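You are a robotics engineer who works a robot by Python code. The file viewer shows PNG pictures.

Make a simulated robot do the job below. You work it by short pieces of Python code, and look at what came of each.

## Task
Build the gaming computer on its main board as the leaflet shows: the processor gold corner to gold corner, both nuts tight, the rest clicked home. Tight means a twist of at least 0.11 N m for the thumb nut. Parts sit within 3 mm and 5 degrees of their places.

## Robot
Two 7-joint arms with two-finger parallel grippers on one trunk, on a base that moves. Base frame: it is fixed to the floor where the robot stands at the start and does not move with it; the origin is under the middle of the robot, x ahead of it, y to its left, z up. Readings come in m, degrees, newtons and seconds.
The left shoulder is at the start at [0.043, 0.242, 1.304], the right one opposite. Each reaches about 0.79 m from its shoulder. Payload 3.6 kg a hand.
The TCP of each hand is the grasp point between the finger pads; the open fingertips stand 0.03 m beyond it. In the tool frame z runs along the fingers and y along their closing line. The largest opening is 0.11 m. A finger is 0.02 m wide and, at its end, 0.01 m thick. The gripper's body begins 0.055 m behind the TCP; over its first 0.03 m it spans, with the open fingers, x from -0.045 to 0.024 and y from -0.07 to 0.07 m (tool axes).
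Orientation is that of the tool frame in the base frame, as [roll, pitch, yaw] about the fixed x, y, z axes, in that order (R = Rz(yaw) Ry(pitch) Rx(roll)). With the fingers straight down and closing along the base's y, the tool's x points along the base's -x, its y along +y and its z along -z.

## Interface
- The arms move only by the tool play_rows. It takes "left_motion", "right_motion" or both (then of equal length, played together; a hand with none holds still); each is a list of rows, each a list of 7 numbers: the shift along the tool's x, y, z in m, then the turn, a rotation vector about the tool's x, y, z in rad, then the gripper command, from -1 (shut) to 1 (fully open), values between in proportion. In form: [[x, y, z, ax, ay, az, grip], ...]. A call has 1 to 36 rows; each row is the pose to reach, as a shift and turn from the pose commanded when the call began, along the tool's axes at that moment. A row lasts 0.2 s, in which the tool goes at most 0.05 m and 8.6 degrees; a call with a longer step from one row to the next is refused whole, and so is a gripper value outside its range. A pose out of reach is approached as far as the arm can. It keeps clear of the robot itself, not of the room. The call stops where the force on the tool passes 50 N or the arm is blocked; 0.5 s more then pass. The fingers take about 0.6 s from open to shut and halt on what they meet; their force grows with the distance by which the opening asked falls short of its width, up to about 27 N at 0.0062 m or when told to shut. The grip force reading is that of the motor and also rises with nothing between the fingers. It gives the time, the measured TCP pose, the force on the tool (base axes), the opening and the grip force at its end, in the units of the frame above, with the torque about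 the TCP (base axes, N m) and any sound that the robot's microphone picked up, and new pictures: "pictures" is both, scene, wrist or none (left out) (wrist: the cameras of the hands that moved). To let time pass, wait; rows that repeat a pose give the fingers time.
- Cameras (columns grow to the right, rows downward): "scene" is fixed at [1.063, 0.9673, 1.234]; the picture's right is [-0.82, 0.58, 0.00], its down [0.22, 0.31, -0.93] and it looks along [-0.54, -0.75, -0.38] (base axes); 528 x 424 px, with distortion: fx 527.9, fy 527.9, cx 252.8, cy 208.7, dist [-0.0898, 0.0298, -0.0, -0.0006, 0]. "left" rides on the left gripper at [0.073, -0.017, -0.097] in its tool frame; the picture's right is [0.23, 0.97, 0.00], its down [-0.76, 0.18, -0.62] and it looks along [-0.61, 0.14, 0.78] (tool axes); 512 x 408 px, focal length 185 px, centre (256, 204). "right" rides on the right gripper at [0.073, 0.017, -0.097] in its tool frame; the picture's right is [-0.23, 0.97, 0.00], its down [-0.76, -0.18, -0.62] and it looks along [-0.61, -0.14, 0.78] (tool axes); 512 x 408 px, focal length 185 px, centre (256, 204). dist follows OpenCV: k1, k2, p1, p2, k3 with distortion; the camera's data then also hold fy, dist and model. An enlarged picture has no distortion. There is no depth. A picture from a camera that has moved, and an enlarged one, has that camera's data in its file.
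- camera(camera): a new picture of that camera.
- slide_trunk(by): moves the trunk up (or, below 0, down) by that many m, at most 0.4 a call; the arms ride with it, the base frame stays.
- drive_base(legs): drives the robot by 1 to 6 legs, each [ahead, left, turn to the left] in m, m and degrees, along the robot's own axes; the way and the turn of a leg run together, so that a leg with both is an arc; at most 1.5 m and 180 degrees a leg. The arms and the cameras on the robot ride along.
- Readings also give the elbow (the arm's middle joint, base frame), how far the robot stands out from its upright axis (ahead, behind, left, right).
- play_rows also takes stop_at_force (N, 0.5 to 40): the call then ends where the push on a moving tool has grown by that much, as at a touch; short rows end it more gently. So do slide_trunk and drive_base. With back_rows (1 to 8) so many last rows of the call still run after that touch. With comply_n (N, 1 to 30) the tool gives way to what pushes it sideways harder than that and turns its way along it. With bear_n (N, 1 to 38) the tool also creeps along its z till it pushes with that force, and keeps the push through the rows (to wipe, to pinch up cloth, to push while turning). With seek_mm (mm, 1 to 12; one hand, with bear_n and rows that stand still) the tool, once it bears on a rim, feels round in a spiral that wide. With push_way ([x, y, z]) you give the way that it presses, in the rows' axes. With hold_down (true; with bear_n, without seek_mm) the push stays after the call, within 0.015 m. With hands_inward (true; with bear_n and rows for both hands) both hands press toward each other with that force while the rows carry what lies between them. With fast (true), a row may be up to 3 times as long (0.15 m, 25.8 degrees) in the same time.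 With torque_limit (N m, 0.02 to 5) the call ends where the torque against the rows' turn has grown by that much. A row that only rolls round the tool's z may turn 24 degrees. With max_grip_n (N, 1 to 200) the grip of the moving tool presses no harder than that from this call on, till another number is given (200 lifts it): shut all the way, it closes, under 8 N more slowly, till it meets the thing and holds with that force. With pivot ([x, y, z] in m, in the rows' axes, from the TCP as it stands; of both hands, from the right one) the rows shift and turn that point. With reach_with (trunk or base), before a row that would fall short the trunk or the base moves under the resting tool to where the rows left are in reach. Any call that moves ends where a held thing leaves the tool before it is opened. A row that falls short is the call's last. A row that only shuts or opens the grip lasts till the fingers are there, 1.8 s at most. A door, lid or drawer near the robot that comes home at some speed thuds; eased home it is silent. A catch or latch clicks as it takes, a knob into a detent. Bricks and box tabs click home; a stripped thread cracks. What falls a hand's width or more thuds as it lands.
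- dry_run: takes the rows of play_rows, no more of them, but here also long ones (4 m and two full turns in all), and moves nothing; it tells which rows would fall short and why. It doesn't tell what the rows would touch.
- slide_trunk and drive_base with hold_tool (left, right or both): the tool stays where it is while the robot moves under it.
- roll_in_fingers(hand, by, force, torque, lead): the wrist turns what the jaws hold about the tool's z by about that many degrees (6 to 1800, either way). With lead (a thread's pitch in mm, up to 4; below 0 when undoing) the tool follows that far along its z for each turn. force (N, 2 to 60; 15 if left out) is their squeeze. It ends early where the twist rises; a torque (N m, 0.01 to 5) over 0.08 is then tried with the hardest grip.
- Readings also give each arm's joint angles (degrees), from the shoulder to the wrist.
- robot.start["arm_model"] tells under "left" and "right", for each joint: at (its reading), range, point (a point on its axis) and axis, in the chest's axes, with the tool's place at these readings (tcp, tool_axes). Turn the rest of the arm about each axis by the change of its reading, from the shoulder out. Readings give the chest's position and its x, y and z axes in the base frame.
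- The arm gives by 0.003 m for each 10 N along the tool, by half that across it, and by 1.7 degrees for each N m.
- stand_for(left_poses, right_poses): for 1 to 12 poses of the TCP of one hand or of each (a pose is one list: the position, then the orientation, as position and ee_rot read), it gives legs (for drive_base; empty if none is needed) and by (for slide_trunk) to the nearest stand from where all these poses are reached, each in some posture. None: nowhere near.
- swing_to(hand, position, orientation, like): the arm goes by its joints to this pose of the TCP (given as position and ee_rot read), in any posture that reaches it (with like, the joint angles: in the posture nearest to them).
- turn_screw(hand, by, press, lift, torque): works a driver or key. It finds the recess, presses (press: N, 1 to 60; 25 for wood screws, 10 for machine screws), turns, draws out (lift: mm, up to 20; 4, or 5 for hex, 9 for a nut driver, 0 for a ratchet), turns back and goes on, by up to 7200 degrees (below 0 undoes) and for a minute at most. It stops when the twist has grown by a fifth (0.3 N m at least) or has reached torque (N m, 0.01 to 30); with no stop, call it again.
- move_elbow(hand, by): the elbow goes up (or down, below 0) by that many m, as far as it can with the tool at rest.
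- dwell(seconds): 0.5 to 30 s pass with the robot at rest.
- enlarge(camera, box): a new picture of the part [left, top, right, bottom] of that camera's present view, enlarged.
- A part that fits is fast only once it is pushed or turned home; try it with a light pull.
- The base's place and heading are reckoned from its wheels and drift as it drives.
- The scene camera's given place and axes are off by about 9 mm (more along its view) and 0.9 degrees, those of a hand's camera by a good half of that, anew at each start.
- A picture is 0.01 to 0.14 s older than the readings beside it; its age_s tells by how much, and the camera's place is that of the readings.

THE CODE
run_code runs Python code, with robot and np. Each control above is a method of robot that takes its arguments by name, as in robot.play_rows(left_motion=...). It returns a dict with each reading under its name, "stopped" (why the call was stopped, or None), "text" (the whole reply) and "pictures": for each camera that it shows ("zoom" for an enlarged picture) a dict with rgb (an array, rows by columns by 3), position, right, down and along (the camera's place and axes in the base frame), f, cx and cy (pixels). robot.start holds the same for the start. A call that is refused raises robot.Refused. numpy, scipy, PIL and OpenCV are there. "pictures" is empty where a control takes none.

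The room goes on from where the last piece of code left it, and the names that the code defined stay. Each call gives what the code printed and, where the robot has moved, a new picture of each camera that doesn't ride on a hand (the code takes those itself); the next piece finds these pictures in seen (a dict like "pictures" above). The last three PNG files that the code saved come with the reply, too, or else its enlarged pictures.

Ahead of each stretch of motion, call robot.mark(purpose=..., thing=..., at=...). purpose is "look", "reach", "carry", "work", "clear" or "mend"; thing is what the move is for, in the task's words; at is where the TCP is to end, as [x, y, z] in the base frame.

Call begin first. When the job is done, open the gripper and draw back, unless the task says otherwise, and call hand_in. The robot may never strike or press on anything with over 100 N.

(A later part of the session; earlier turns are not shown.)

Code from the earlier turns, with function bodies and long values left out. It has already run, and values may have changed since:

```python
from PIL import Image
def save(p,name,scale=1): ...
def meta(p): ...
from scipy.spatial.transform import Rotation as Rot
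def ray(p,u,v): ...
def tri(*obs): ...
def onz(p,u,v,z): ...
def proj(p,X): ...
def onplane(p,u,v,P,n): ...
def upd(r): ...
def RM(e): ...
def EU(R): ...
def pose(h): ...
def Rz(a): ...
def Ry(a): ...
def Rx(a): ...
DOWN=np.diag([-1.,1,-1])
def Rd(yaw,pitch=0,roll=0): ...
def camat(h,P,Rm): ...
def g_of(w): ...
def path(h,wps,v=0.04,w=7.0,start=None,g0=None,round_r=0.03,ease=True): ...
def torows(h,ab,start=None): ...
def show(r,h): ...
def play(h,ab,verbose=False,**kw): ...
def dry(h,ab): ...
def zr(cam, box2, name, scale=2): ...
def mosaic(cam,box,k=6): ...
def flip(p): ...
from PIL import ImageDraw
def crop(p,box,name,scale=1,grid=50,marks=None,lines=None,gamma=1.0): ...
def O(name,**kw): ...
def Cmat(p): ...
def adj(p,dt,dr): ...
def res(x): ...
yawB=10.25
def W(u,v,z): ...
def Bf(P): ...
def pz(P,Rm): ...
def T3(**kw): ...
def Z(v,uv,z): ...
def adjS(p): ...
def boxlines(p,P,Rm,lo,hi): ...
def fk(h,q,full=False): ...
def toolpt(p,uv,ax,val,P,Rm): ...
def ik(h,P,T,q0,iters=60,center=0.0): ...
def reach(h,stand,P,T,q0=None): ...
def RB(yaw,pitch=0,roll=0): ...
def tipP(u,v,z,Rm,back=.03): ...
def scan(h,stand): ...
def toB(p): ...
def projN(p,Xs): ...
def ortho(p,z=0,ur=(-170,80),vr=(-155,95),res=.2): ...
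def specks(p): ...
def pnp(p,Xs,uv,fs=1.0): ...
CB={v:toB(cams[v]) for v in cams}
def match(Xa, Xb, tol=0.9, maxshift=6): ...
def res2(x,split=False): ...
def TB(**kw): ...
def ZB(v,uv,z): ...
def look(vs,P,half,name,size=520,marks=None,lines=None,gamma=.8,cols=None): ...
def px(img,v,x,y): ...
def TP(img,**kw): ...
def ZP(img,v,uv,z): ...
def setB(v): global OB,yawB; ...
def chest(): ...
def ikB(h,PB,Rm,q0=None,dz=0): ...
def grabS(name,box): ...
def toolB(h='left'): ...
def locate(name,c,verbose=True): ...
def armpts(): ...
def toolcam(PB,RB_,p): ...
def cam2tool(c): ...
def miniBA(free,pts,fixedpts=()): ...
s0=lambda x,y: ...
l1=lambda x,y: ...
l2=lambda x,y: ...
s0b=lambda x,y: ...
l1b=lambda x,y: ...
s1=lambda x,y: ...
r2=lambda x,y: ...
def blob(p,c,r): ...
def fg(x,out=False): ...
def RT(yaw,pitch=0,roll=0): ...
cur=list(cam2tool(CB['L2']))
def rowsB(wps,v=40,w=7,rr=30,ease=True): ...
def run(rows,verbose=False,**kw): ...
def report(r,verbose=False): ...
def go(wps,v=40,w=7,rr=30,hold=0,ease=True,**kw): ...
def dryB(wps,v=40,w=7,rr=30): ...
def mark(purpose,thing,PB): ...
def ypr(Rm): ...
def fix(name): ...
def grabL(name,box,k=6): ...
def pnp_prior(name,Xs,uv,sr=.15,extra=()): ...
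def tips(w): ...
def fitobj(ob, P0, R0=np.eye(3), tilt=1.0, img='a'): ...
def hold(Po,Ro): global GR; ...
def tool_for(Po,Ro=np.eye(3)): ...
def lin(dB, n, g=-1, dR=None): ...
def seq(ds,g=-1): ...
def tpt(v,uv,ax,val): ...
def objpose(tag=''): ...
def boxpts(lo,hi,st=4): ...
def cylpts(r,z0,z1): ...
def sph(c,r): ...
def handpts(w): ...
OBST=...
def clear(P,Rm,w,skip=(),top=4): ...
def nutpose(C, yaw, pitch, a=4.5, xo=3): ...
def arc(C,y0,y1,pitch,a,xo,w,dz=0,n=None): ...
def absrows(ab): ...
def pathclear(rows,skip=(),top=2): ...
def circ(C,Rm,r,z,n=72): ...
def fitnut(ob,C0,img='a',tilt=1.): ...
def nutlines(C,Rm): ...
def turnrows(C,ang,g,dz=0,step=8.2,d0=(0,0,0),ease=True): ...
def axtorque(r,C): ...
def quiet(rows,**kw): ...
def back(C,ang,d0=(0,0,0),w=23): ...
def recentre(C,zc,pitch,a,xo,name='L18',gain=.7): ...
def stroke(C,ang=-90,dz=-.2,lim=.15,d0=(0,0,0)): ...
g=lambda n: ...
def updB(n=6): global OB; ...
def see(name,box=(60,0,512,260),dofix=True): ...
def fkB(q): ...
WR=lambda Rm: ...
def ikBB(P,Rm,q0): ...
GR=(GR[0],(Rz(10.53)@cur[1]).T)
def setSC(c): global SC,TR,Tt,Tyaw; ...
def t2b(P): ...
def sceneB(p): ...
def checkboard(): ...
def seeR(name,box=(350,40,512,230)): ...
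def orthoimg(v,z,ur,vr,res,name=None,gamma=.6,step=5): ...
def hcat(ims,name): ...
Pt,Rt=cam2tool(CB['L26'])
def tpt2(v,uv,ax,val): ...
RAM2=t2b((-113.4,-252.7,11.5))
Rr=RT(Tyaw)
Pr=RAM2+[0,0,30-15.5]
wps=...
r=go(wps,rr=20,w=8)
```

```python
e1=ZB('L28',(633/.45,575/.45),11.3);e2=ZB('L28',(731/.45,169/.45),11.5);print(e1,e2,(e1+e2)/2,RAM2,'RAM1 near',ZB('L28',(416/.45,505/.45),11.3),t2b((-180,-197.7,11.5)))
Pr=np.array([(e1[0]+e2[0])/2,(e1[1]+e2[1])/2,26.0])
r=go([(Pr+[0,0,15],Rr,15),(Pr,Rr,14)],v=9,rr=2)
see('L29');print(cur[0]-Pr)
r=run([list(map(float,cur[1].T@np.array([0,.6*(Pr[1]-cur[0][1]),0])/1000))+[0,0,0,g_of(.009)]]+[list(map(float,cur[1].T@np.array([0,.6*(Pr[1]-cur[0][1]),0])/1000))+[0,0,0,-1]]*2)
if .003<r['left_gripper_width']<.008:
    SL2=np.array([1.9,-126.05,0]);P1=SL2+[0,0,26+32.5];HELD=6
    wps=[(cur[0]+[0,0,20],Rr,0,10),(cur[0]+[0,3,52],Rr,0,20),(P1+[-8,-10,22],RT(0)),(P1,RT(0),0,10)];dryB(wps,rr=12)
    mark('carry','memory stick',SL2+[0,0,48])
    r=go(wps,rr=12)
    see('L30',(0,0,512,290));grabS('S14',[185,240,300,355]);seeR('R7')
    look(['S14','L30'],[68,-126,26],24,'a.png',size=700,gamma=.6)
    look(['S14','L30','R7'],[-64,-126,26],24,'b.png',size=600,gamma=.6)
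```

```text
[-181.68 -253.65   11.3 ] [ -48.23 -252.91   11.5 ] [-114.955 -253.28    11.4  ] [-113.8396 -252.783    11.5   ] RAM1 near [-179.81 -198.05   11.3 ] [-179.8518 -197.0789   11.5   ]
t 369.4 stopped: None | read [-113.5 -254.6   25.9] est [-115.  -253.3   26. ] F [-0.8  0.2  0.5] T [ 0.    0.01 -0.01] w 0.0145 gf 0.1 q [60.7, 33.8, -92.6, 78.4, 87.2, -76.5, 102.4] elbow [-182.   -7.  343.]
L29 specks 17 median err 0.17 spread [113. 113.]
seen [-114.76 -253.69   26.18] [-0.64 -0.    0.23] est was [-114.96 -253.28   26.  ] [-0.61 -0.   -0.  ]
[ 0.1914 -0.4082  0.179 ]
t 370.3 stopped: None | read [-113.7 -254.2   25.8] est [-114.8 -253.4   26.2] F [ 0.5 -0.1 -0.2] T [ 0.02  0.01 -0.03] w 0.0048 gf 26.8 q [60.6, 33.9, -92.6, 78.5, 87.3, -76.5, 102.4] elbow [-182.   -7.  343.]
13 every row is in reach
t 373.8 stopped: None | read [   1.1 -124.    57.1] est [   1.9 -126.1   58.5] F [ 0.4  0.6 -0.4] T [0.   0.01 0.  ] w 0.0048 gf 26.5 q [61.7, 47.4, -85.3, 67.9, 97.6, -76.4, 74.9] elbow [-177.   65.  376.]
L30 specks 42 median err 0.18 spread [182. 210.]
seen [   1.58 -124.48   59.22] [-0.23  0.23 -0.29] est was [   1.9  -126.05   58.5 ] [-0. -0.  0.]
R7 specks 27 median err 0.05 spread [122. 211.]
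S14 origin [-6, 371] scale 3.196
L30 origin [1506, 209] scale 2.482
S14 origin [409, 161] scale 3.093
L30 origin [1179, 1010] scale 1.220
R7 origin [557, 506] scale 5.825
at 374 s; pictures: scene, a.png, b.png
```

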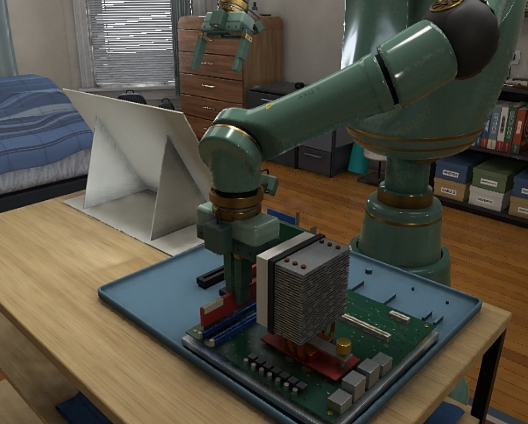

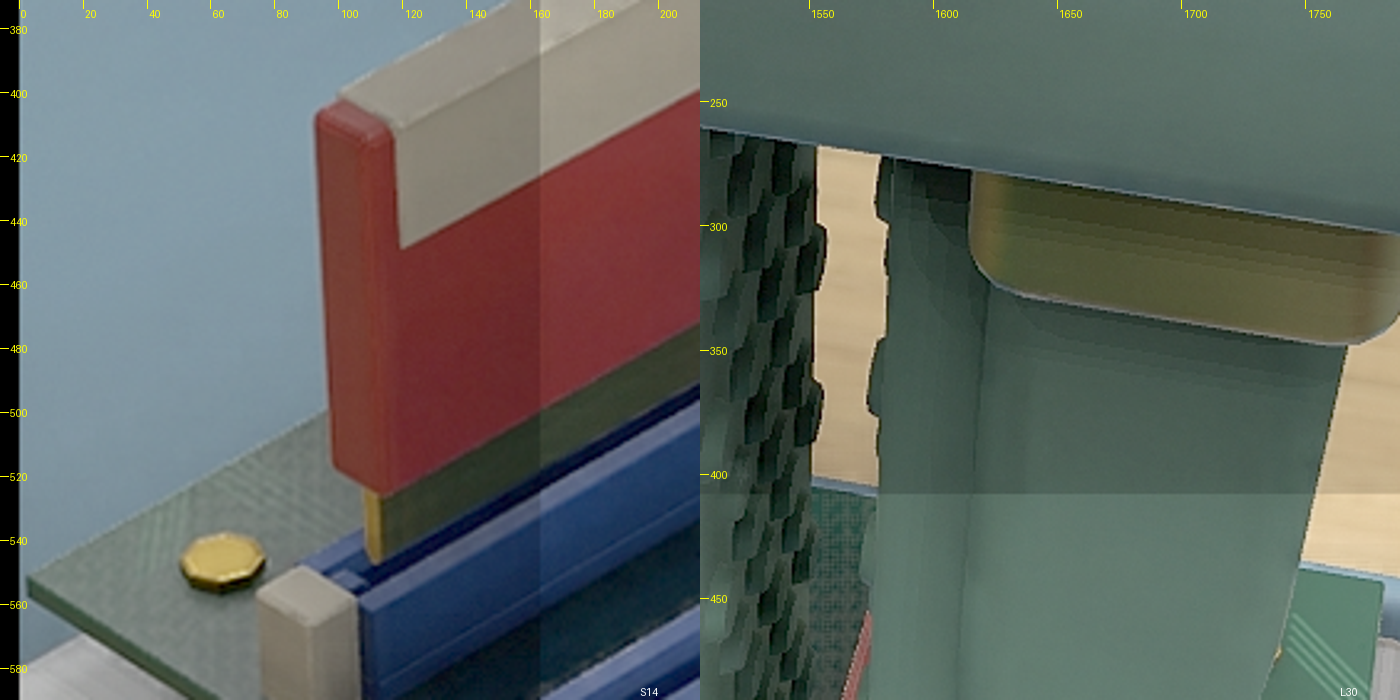

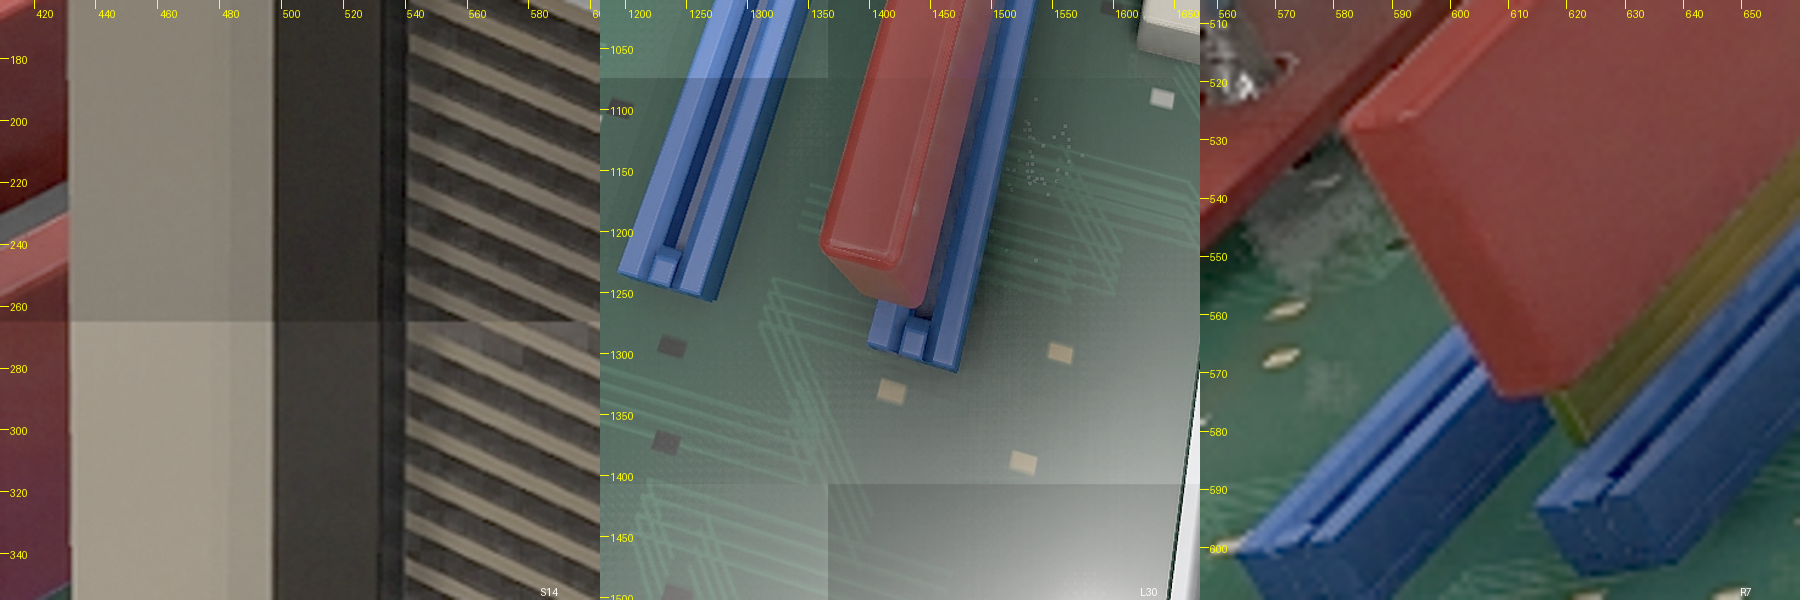

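```python
def inhand(img,v,uv,yoff=0):
    return onplane(CB[v],*px(img,v,*uv),cur[0]+cur[1][:,1]*yoff,cur[1][:,1]).round(2)
print('near top',TP('b',L30=(857,259),R7=(1377,126)),inhand('b','L30',(857,259)) )
print('far top',inhand('a','S14',(350,126)),'far tongue bottom',inhand('a','S14',(375,564)),'far spreader bottom',inhand('a','S14',(358,482)))
print('near tongue bottom',inhand('b','R7',(1584,443)),'near spreader bottom',inhand('b','R7',(1537,392)))
```

```text
near top (array([ -63.58, -124.13,   44.17]), array([0.03, 0.03])) [ -63.56 -124.15   44.16]
far top [  68.02 -124.67   44.63] far tongue bottom [  67.76 -124.49    9.3 ] far spreader bottom [  68.9  -124.53   16.57]
near tongue bottom [ -61.98 -123.98    9.93] near spreader bottom [ -63.24 -124.01   16.51]
at 374 s; pictures: none, as the robot has not moved
```

```python
hold(np.array([2.6,-124.3,9.6]),Rz(-.22)@Rx(0))
GR=(GR[0],DOWN.T.copy());objpose()
def nudge(Pt_,gain=.8,n=3,R=None,hold_=1,w=0):
    # bring the held part toward a pose, sideways by a share only (small moves overshoot)
    P_,R_=tool_for(Pt_,np.eye(3) if R is None else R);d=P_-cur[0];d[:2]*=gain
    rv=Rot.from_matrix(cur[1].T@R_).as_rotvec()*gain
    rows=[list(map(float,cur[1].T@d/1000*(i+1)/n))+list(map(float,rv*(i+1)/n))+[-1. if w<=0 else g_of(w/1000)] for i in range(n)]
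    return run(rows+[rows[-1]]*hold_)
r=nudge((1.9,-126.05,9.0));see('L30');Pc,Rc_=objpose()
```

```text
in hand [-0.82 -0.07 49.62]
 object [   2.6 -124.3    9.6] [ 0.29 -0.23 -0.23]
t 374.7 stopped: None | read [   0.2 -126.8   57.3] est [   1.2 -125.7   58.6] F [ 0.  -0.5  0.4] T [-0.04 -0.01  0.05] w 0.0048 gf 27.4 q [61.6, 47.3, -85.1, 67.5, 98.2, -76.3, 74.4] elbow [-178.   61.  375.]
L30 specks 42 median err 0.19 spread [182. 210.]
seen [   1.38 -125.95   58.79] [-0.12 -0.15  0.19] est was [   1.18 -125.68   58.62] [-0.05  0.05 -0.06]
 object [   2.07 -126.18    9.17] [-0.19  0.15 -0.12]
at 375 s; pictures: scene, 3005_zoom.png, 3006_zoom.png, 3007_zoom.png
```

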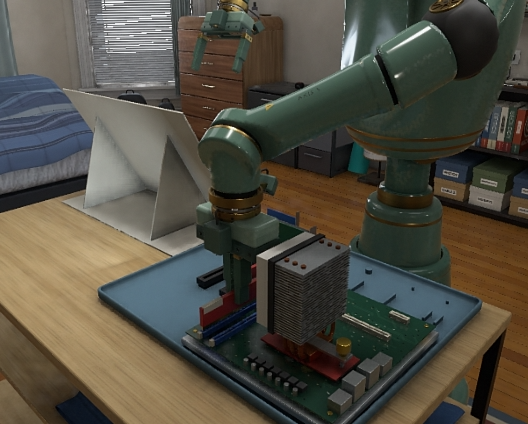

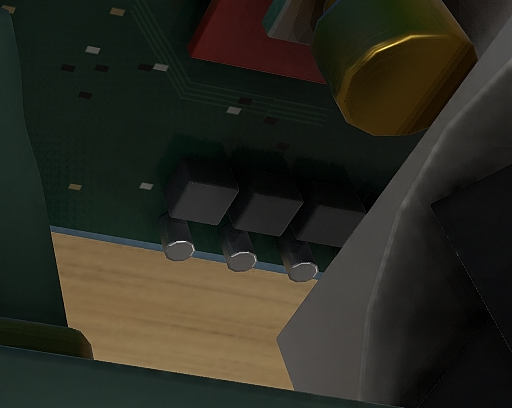

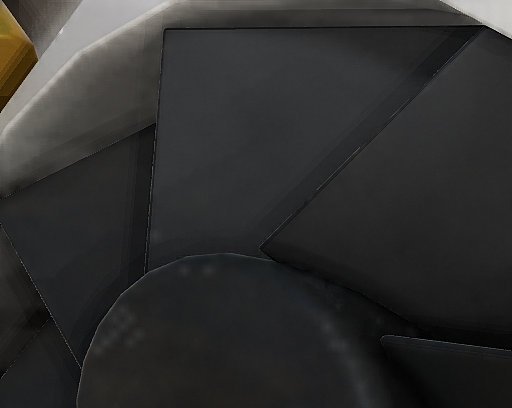

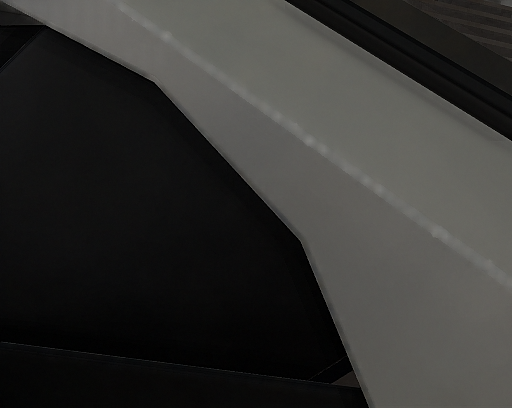

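```python
import inspect
p=robot.camera(camera='scene');Image.fromarray(p['pictures']['scene']['rgb']).resize((1056,848)).save('a.png')
p=robot.camera(camera='left');Image.fromarray(p['pictures']['left']['rgb'][::-1,::-1]).resize((1024,816)).save('b.png')
p=robot.camera(camera='right');Image.fromarray(p['pictures']['right']['rgb'][::-1,::-1]).resize((1024,816)).save('c.png')
```

```text
at 375 s; pictures: a.png, b.png, c.png
```

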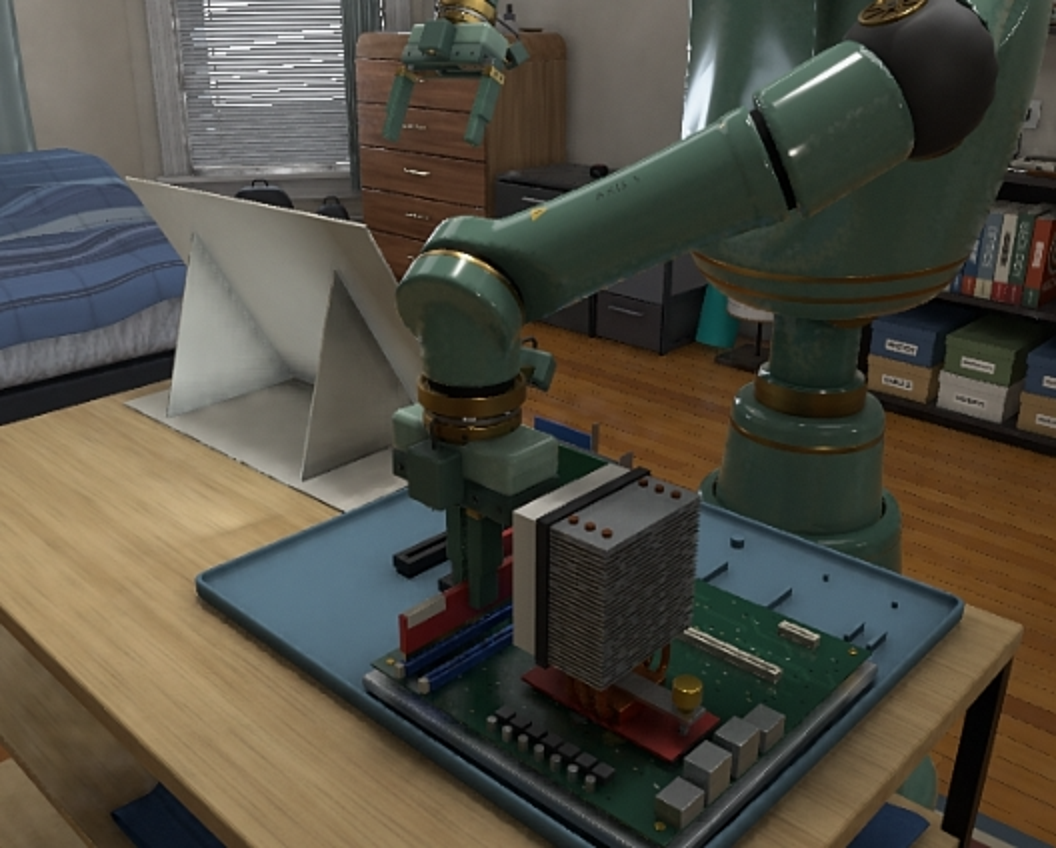

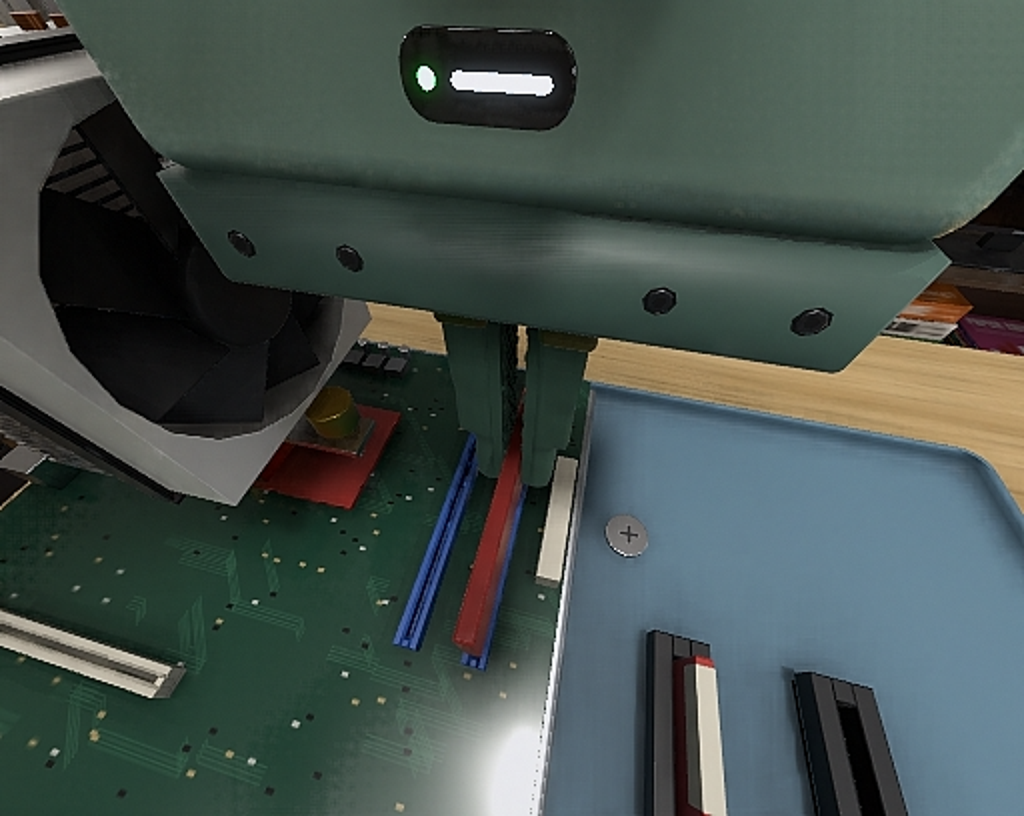

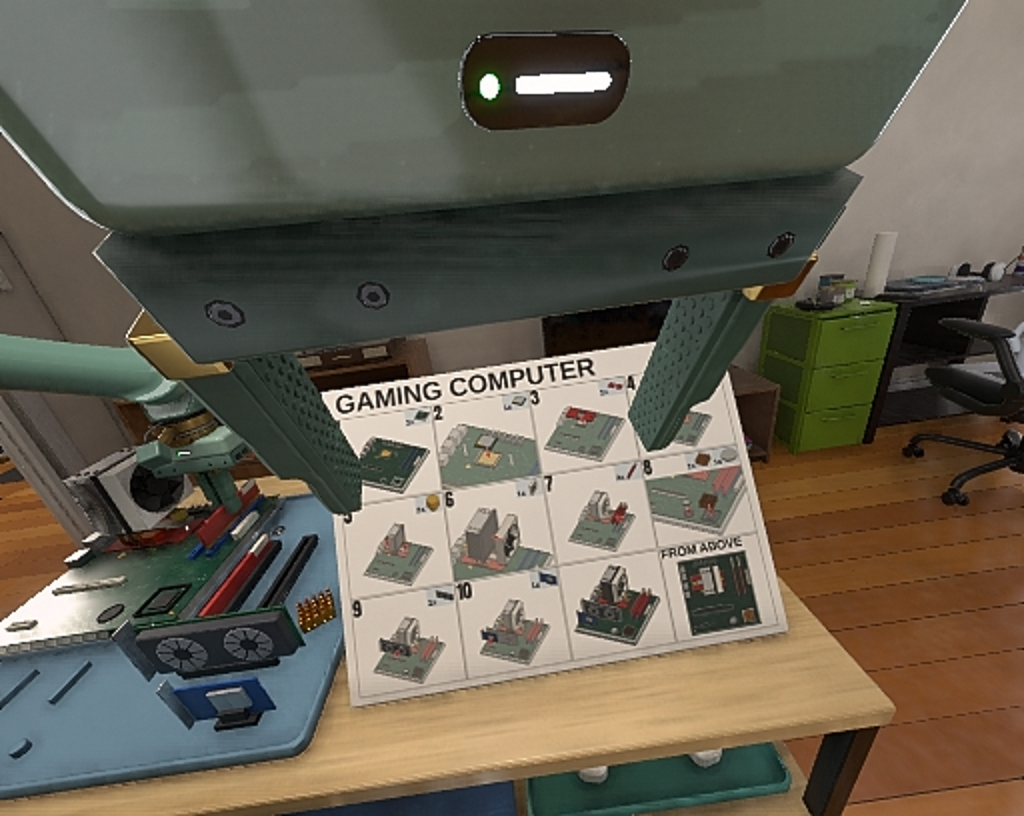

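```python
mark('work','RAM stick',(1.4,-126,50.5))
r=run(seq([(0,0,-z) for z in (1.5,3,4.5,6,7.2,8.3,8.3,8.3)]))
see('L31');objpose()
```

```text
t 376.4 stopped: None | read [   1.6 -127.3   54.8] est [   1.4 -125.9   50.5] F [-2.1  0.5 15.6] T [-0.01 -0.2   0.03] w 0.0048 gf 26.6 q [61.2, 46.9, -85.0, 67.1, 97.2, -75.6, 74.3] elbow [-178.   61.  371.]
L31 specks 40 median err 0.19 spread [182. 210.]
seen [   1.19 -126.16   56.47] [-0.16  0.49  0.08] est was [   1.38 -125.95   50.49] [-0.12 -0.15  0.19]
 object [   2.43 -126.3     6.85] [-0.08 -0.49 -0.16]
at 376 s; pictures: scene, 3040_zoom.png, 3041_zoom.png, 3042_zoom.png
```

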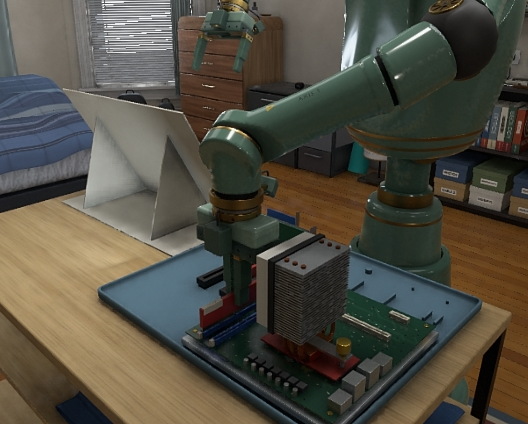

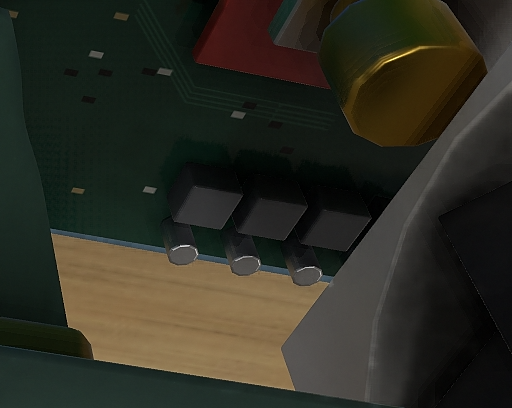

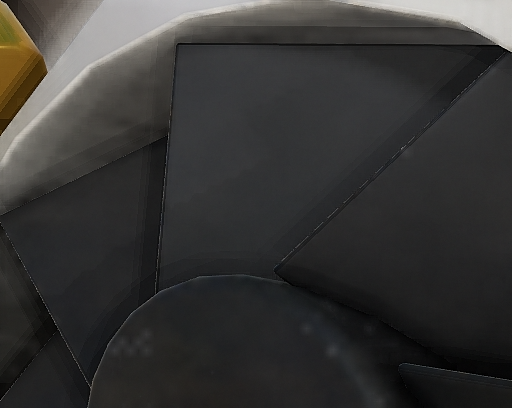

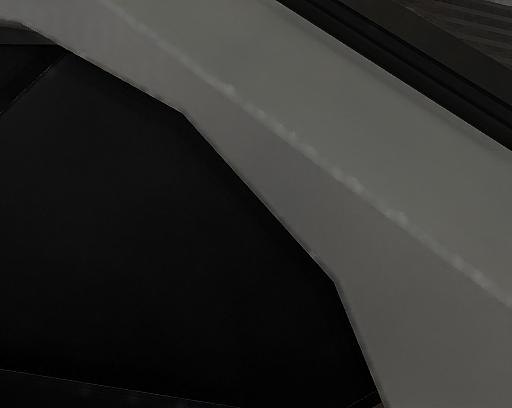

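```python
grabS('S15',[180,270,290,360]);seeR('R8')
def stick_lines(P,Rm,L=66.7):
    pts=lambda a:[P+Rm@np.array(x,float) for x in a]
    return [pts([(-L,0,0),(L,0,0)])]
P_,R_=objpose()
look(['L31','S15','R8'],(-62,-126,10),16,'a.png',size=600,gamma=.6)
look(['S15','S14'],(66,-126,12),20,'b.png',size=800,gamma=.6)
look(['L30','S14','R7'],(-62,-126,10),16,'c.png',size=600,gamma=.6)
```

```text
R8 specks 27 median err 0.08 spread [122. 211.]
 object [   2.43 -126.3     6.85] [-0.08 -0.49 -0.16]
L31 origin [1274, 912] scale 2.027
S15 origin [464, 73] scale 4.688
R8 origin [595, 546] scale 8.955
S15 origin [51, 259] scale 4.444
S14 origin [21, 440] scale 4.420
L30 origin [1281, 915] scale 2.076
S14 origin [436, 253] scale 4.688
R7 origin [593, 547] scale 8.955
at 376 s; pictures: a.png, b.png, c.png
```

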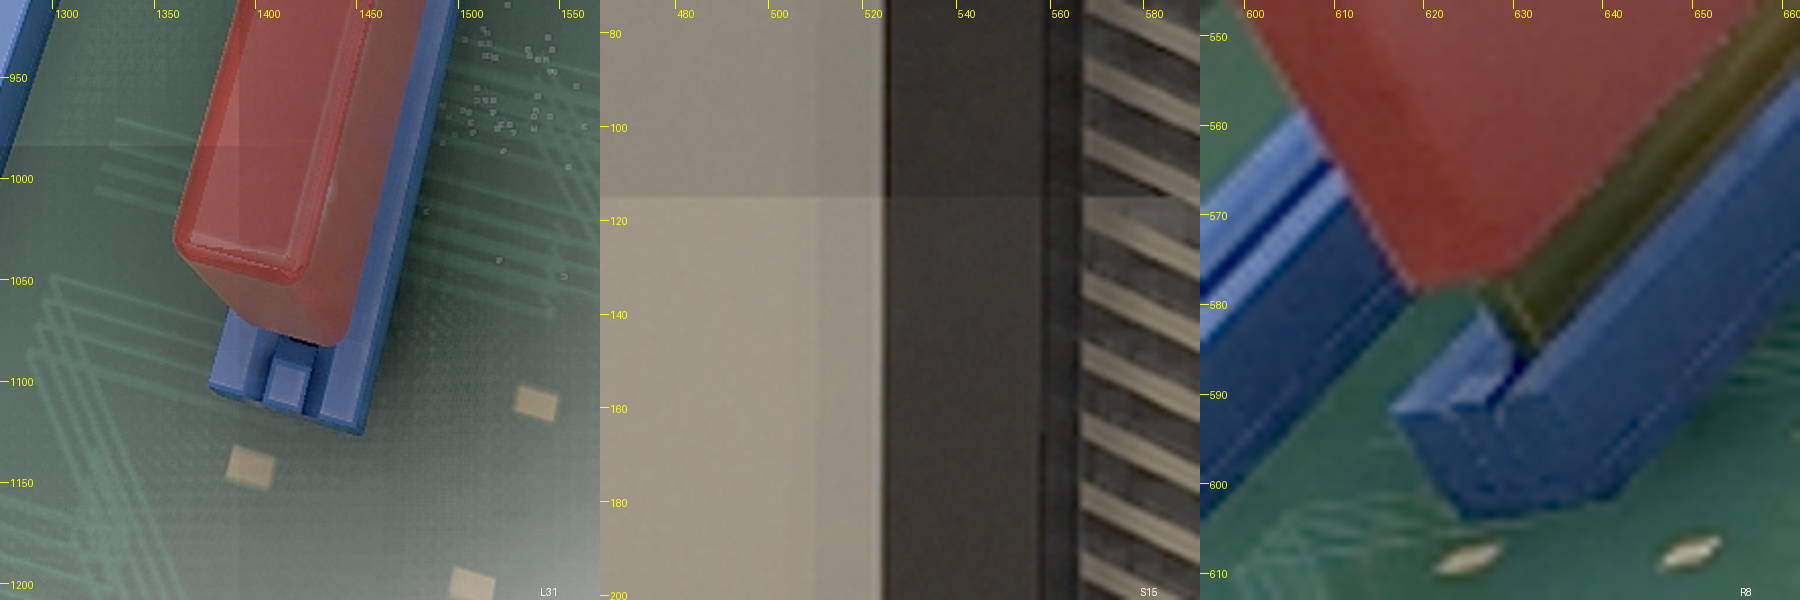

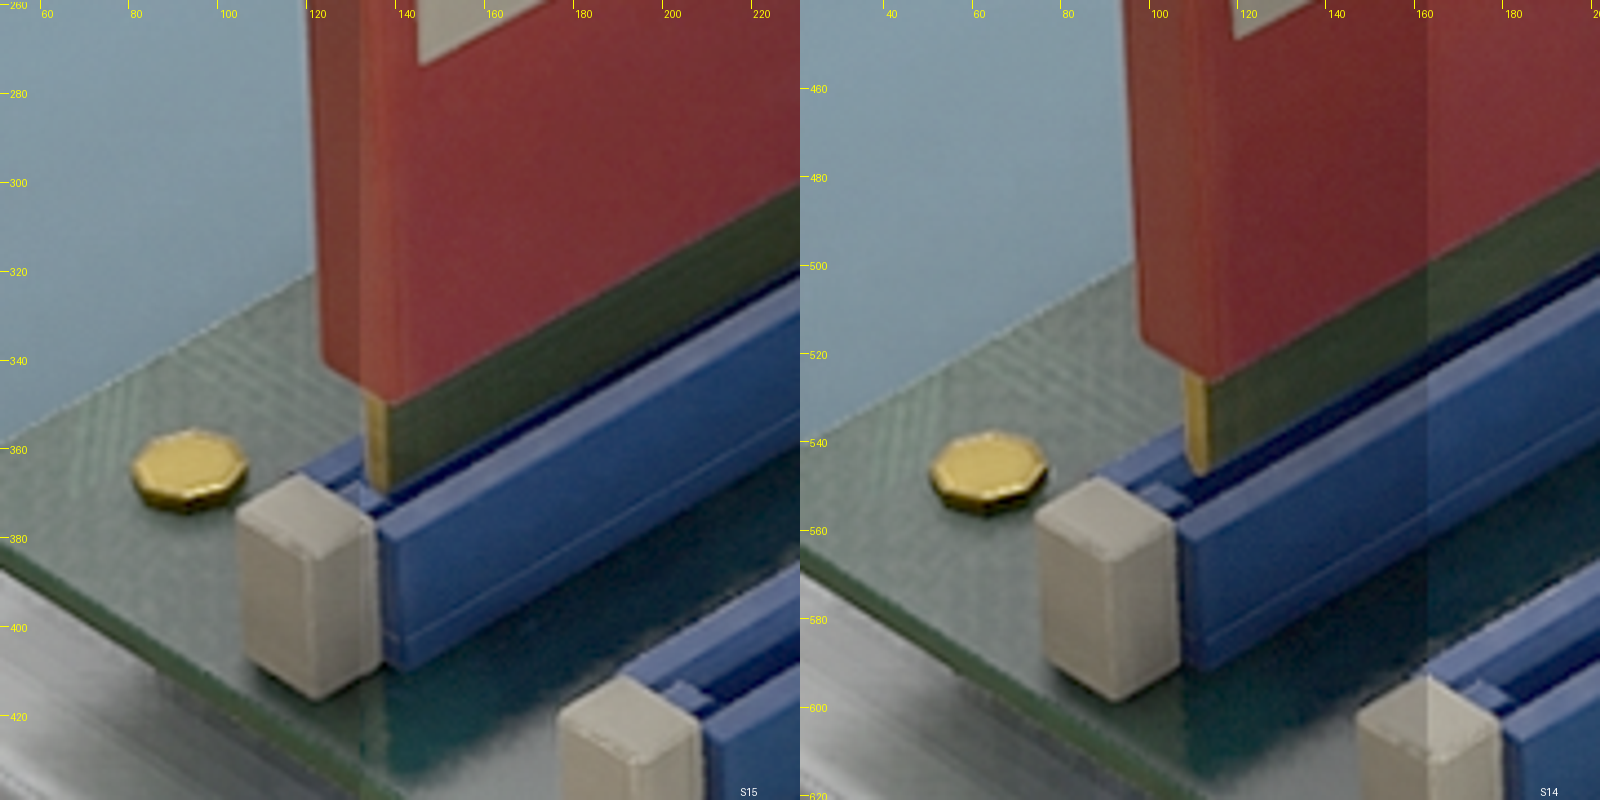

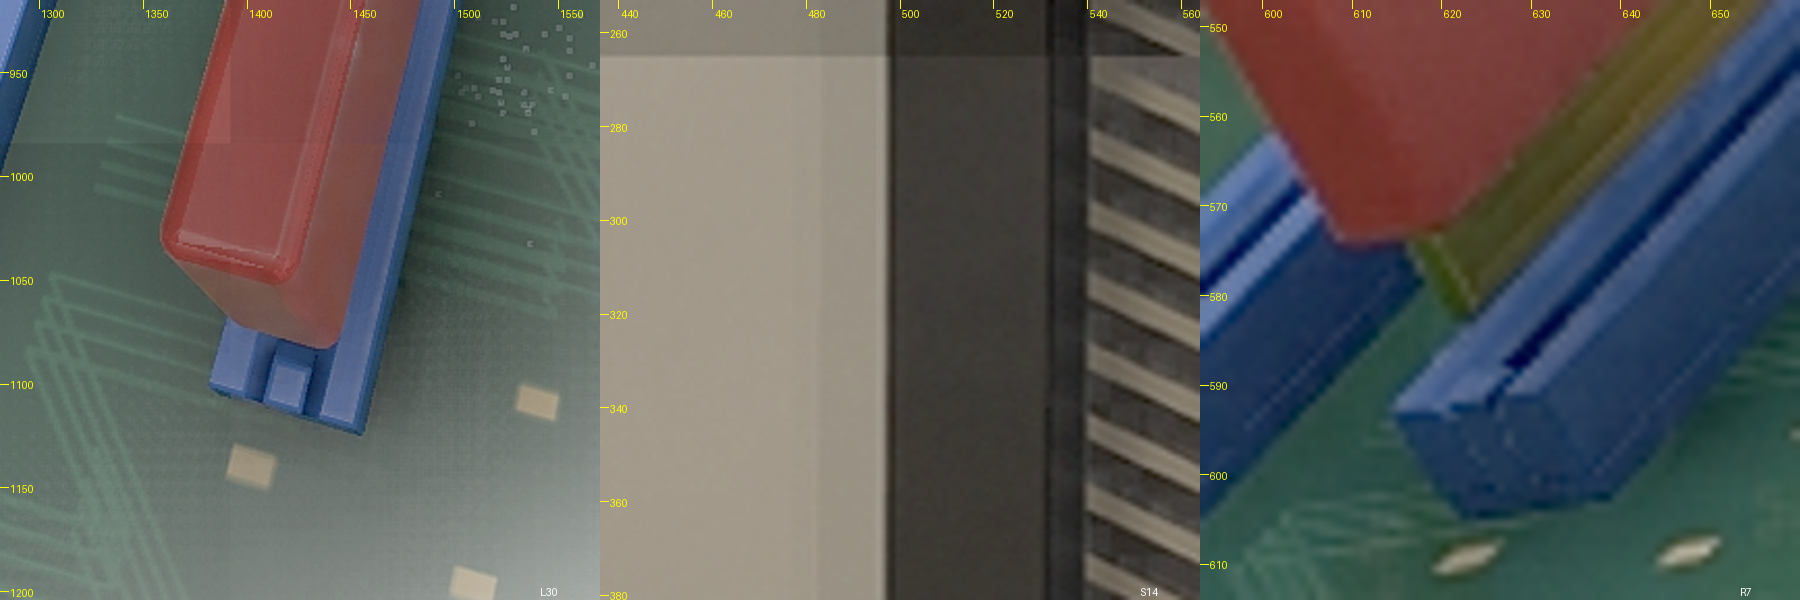

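```python
def onv(img,v,uv,vv): return onplane(CB[v],*px(img,v,*uv),np.array([0,vv,0.]),np.array([0,1.,0])).round(2)
look(['S15','S14'],(68,-126,9),7,'b.png',size=900,gamma=.5)
look(['R8','R7'],(-62,-126,9),9,'c.png',size=900,gamma=.5)
look(['R8','R7','R6'],(0,-126,12),75,'a.png',size=630,gamma=.5)
```

```text
S15 origin [104, 332] scale 14.286
S14 origin [74, 514] scale 14.286
R8 origin [611, 563] scale 24.324
R7 origin [609, 563] scale 23.684
R8 origin [565, 348] scale 2.211
R7 origin [562, 348] scale 2.203
R6 origin [562, 349] scale 2.203
at 376 s; pictures: b.png, c.png, a.png
```

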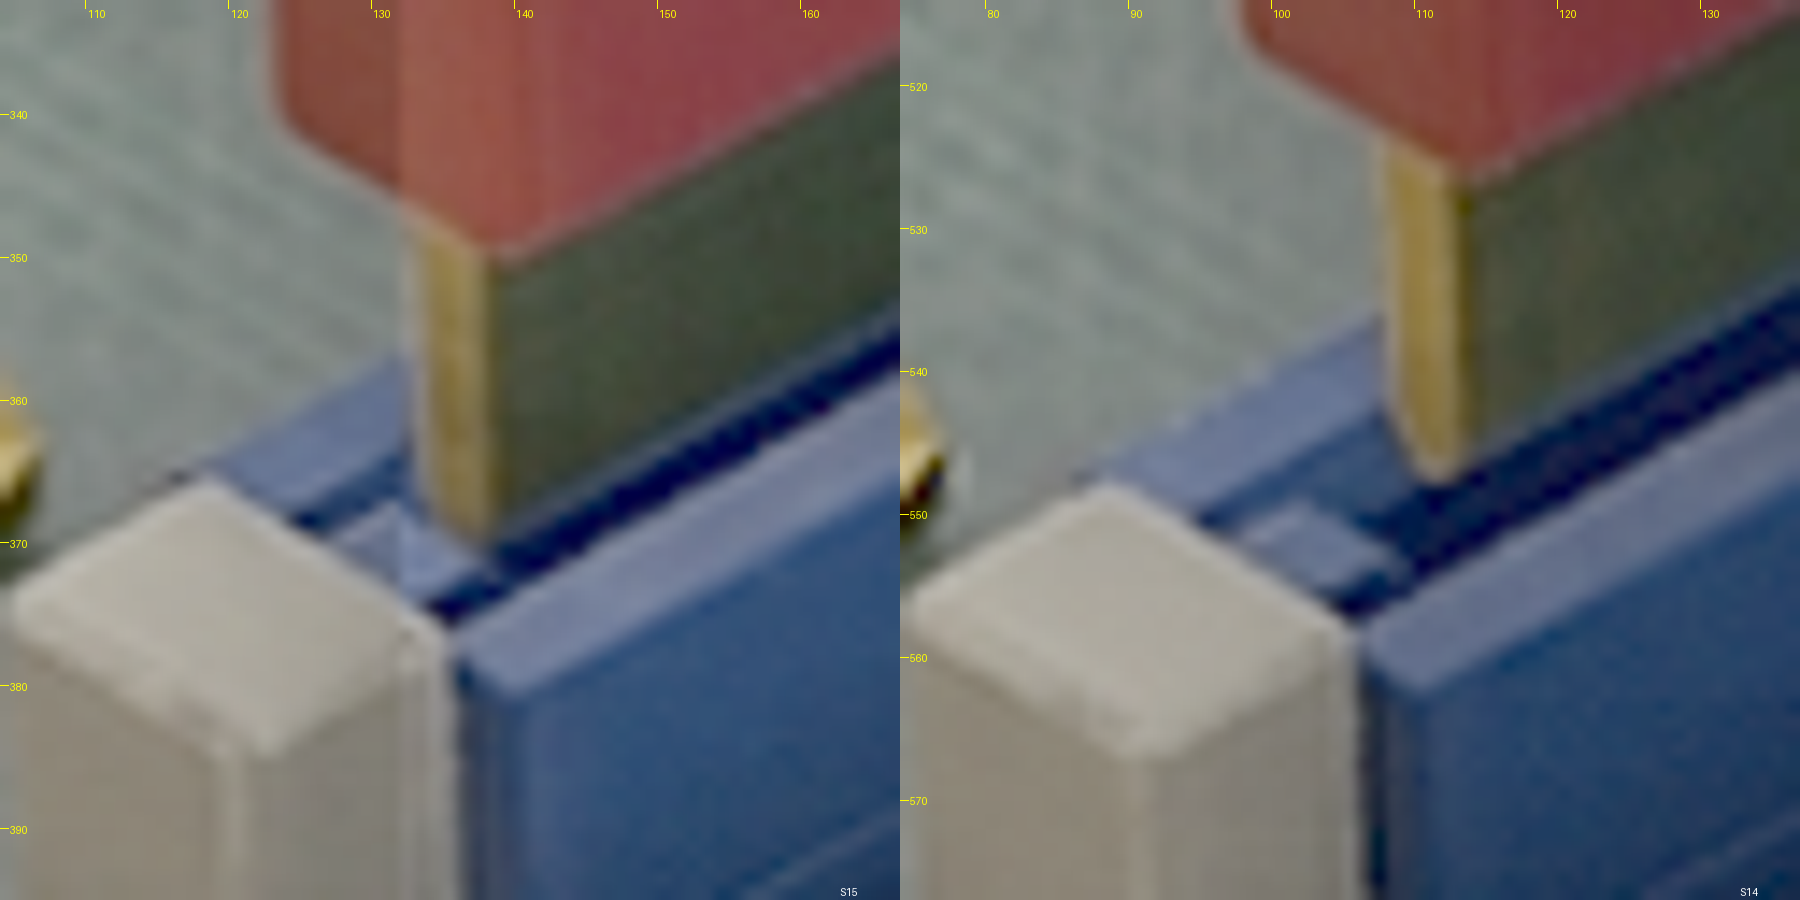

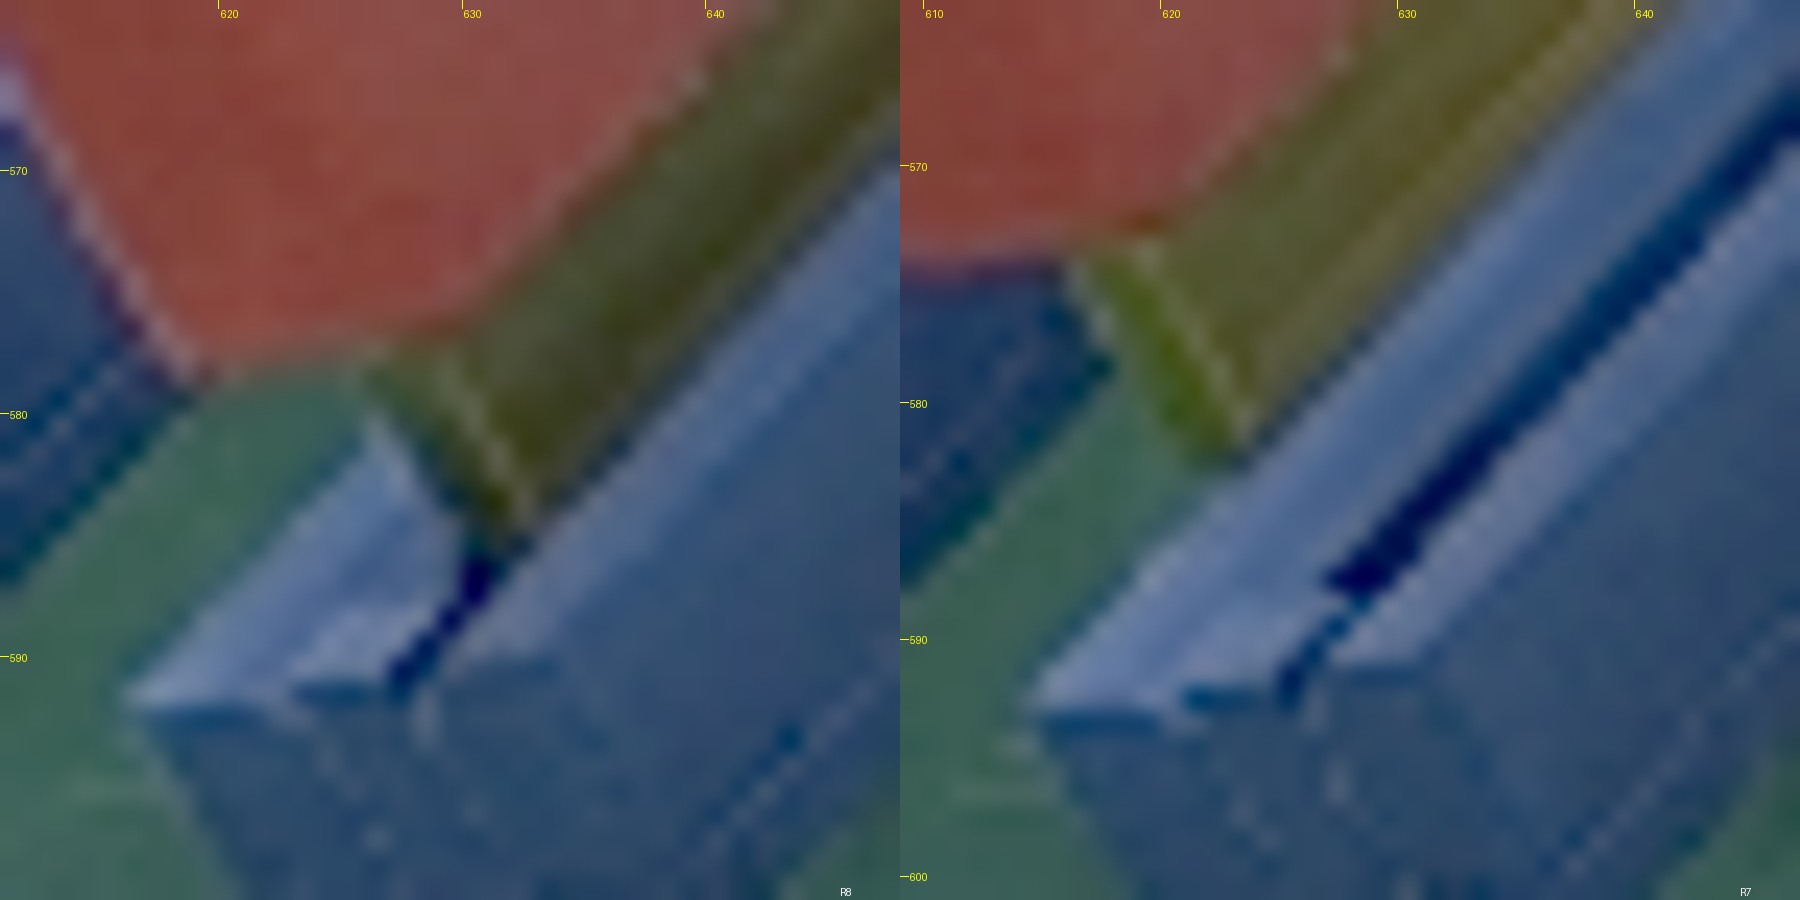

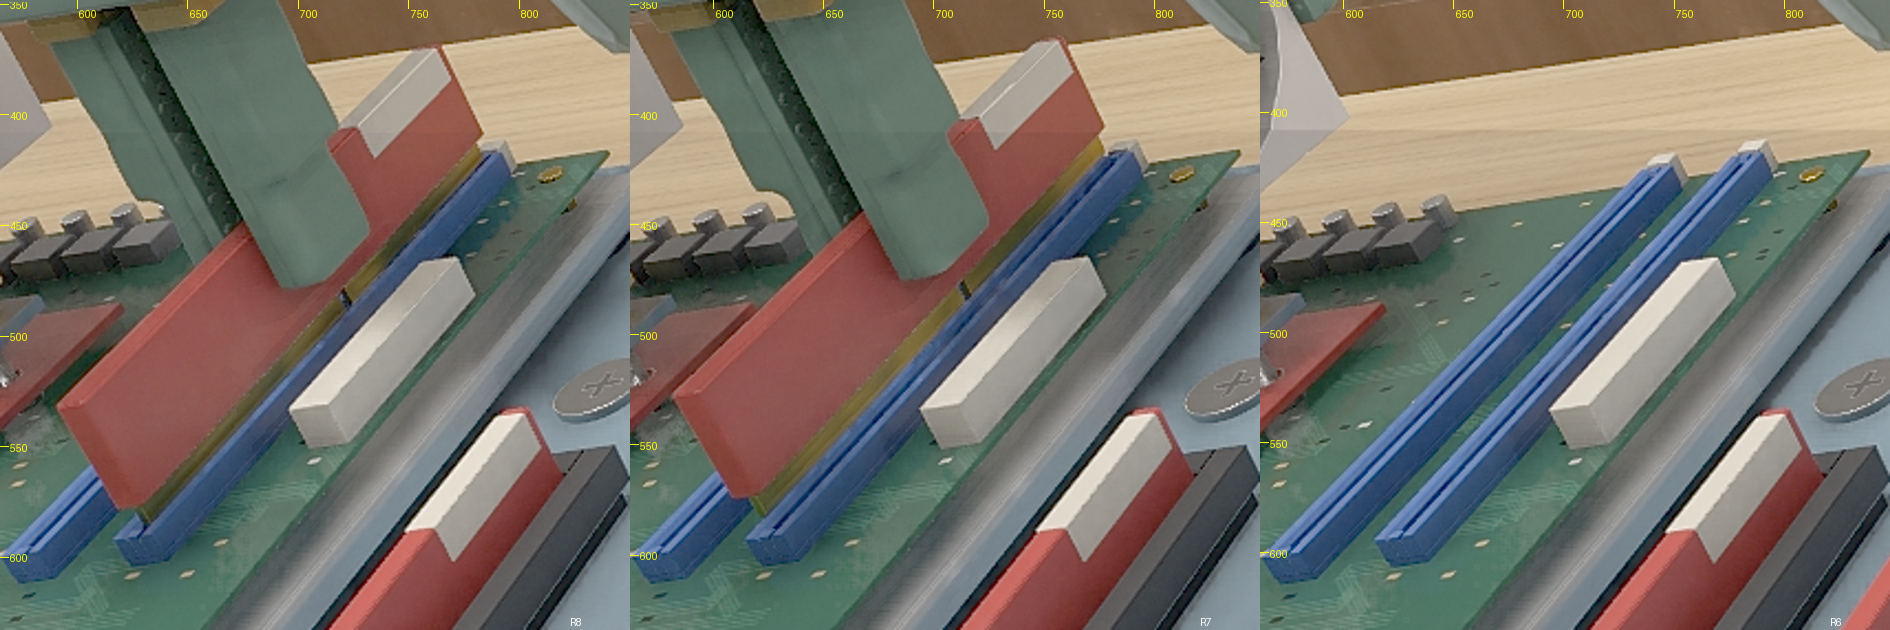

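```python
print('near R8',onv('c','R8',(512,552),-126.1),'R7',onv('c','R7',(1220,467),-126.1))
print('near body corner R8',onv('c','R8',(455,325),-129.6),'R7',onv('c','R7',(1160,222),-129.6))
print('near end block top',ZP('c','R8',(385,685),8).round(2),ZP('c','R8',(290,688),8).round(2))
print('far S15',onv('b','S15',(465,548),-126.1),'S14',onv('b','S14',(1437,482),-126.1))
print('far block',ZP('b','S14',(1305,505),8).round(2),ZP('b','S14',(1408,570),8).round(2),ZP('b','S14',(1232,540),8).round(2))
look(['R8','R7','R6'],(8,-126,9),14,'a.png',size=630,gamma=.5)
ims=[orthoimg(v,8,(-72,78),(-133,-95),0.1,gamma=.5) for v in ['L22','L24','L28','L8']]
hcat(ims).save('b.png') if 'hcat' in globals() else None
```

```text
near R8 [ -62.15 -126.1     6.85] R7 [ -64.4  -126.1    11.41]
near body corner R8 [ -64.28 -129.6    13.96] R7 [ -66.34 -129.6    18.89]
near end block top [ -67.14 -127.54    8.  ] [ -66.79 -125.46    8.  ]
far S15 [  67.78 -126.1     7.3 ] S14 [  66.35 -126.1     7.73]
far block [  68.4  -126.83    8.  ] [  68.43 -124.39    8.  ] [  69.78 -126.96    8.  ]
R8 origin [693, 459] scale 12.115
R7 origin [691, 459] scale 12.115
R6 origin [691, 460] scale 12.115
Traceback (most recent call last):
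  File "code114", line 8, in <module>
    hcat(ims).save('b.png') if 'hcat' in globals() else None
    ~~~~^^^^^
TypeError: hcat() missing 1 required positional argument: 'name'
at 376 s; pictures: a.png
```

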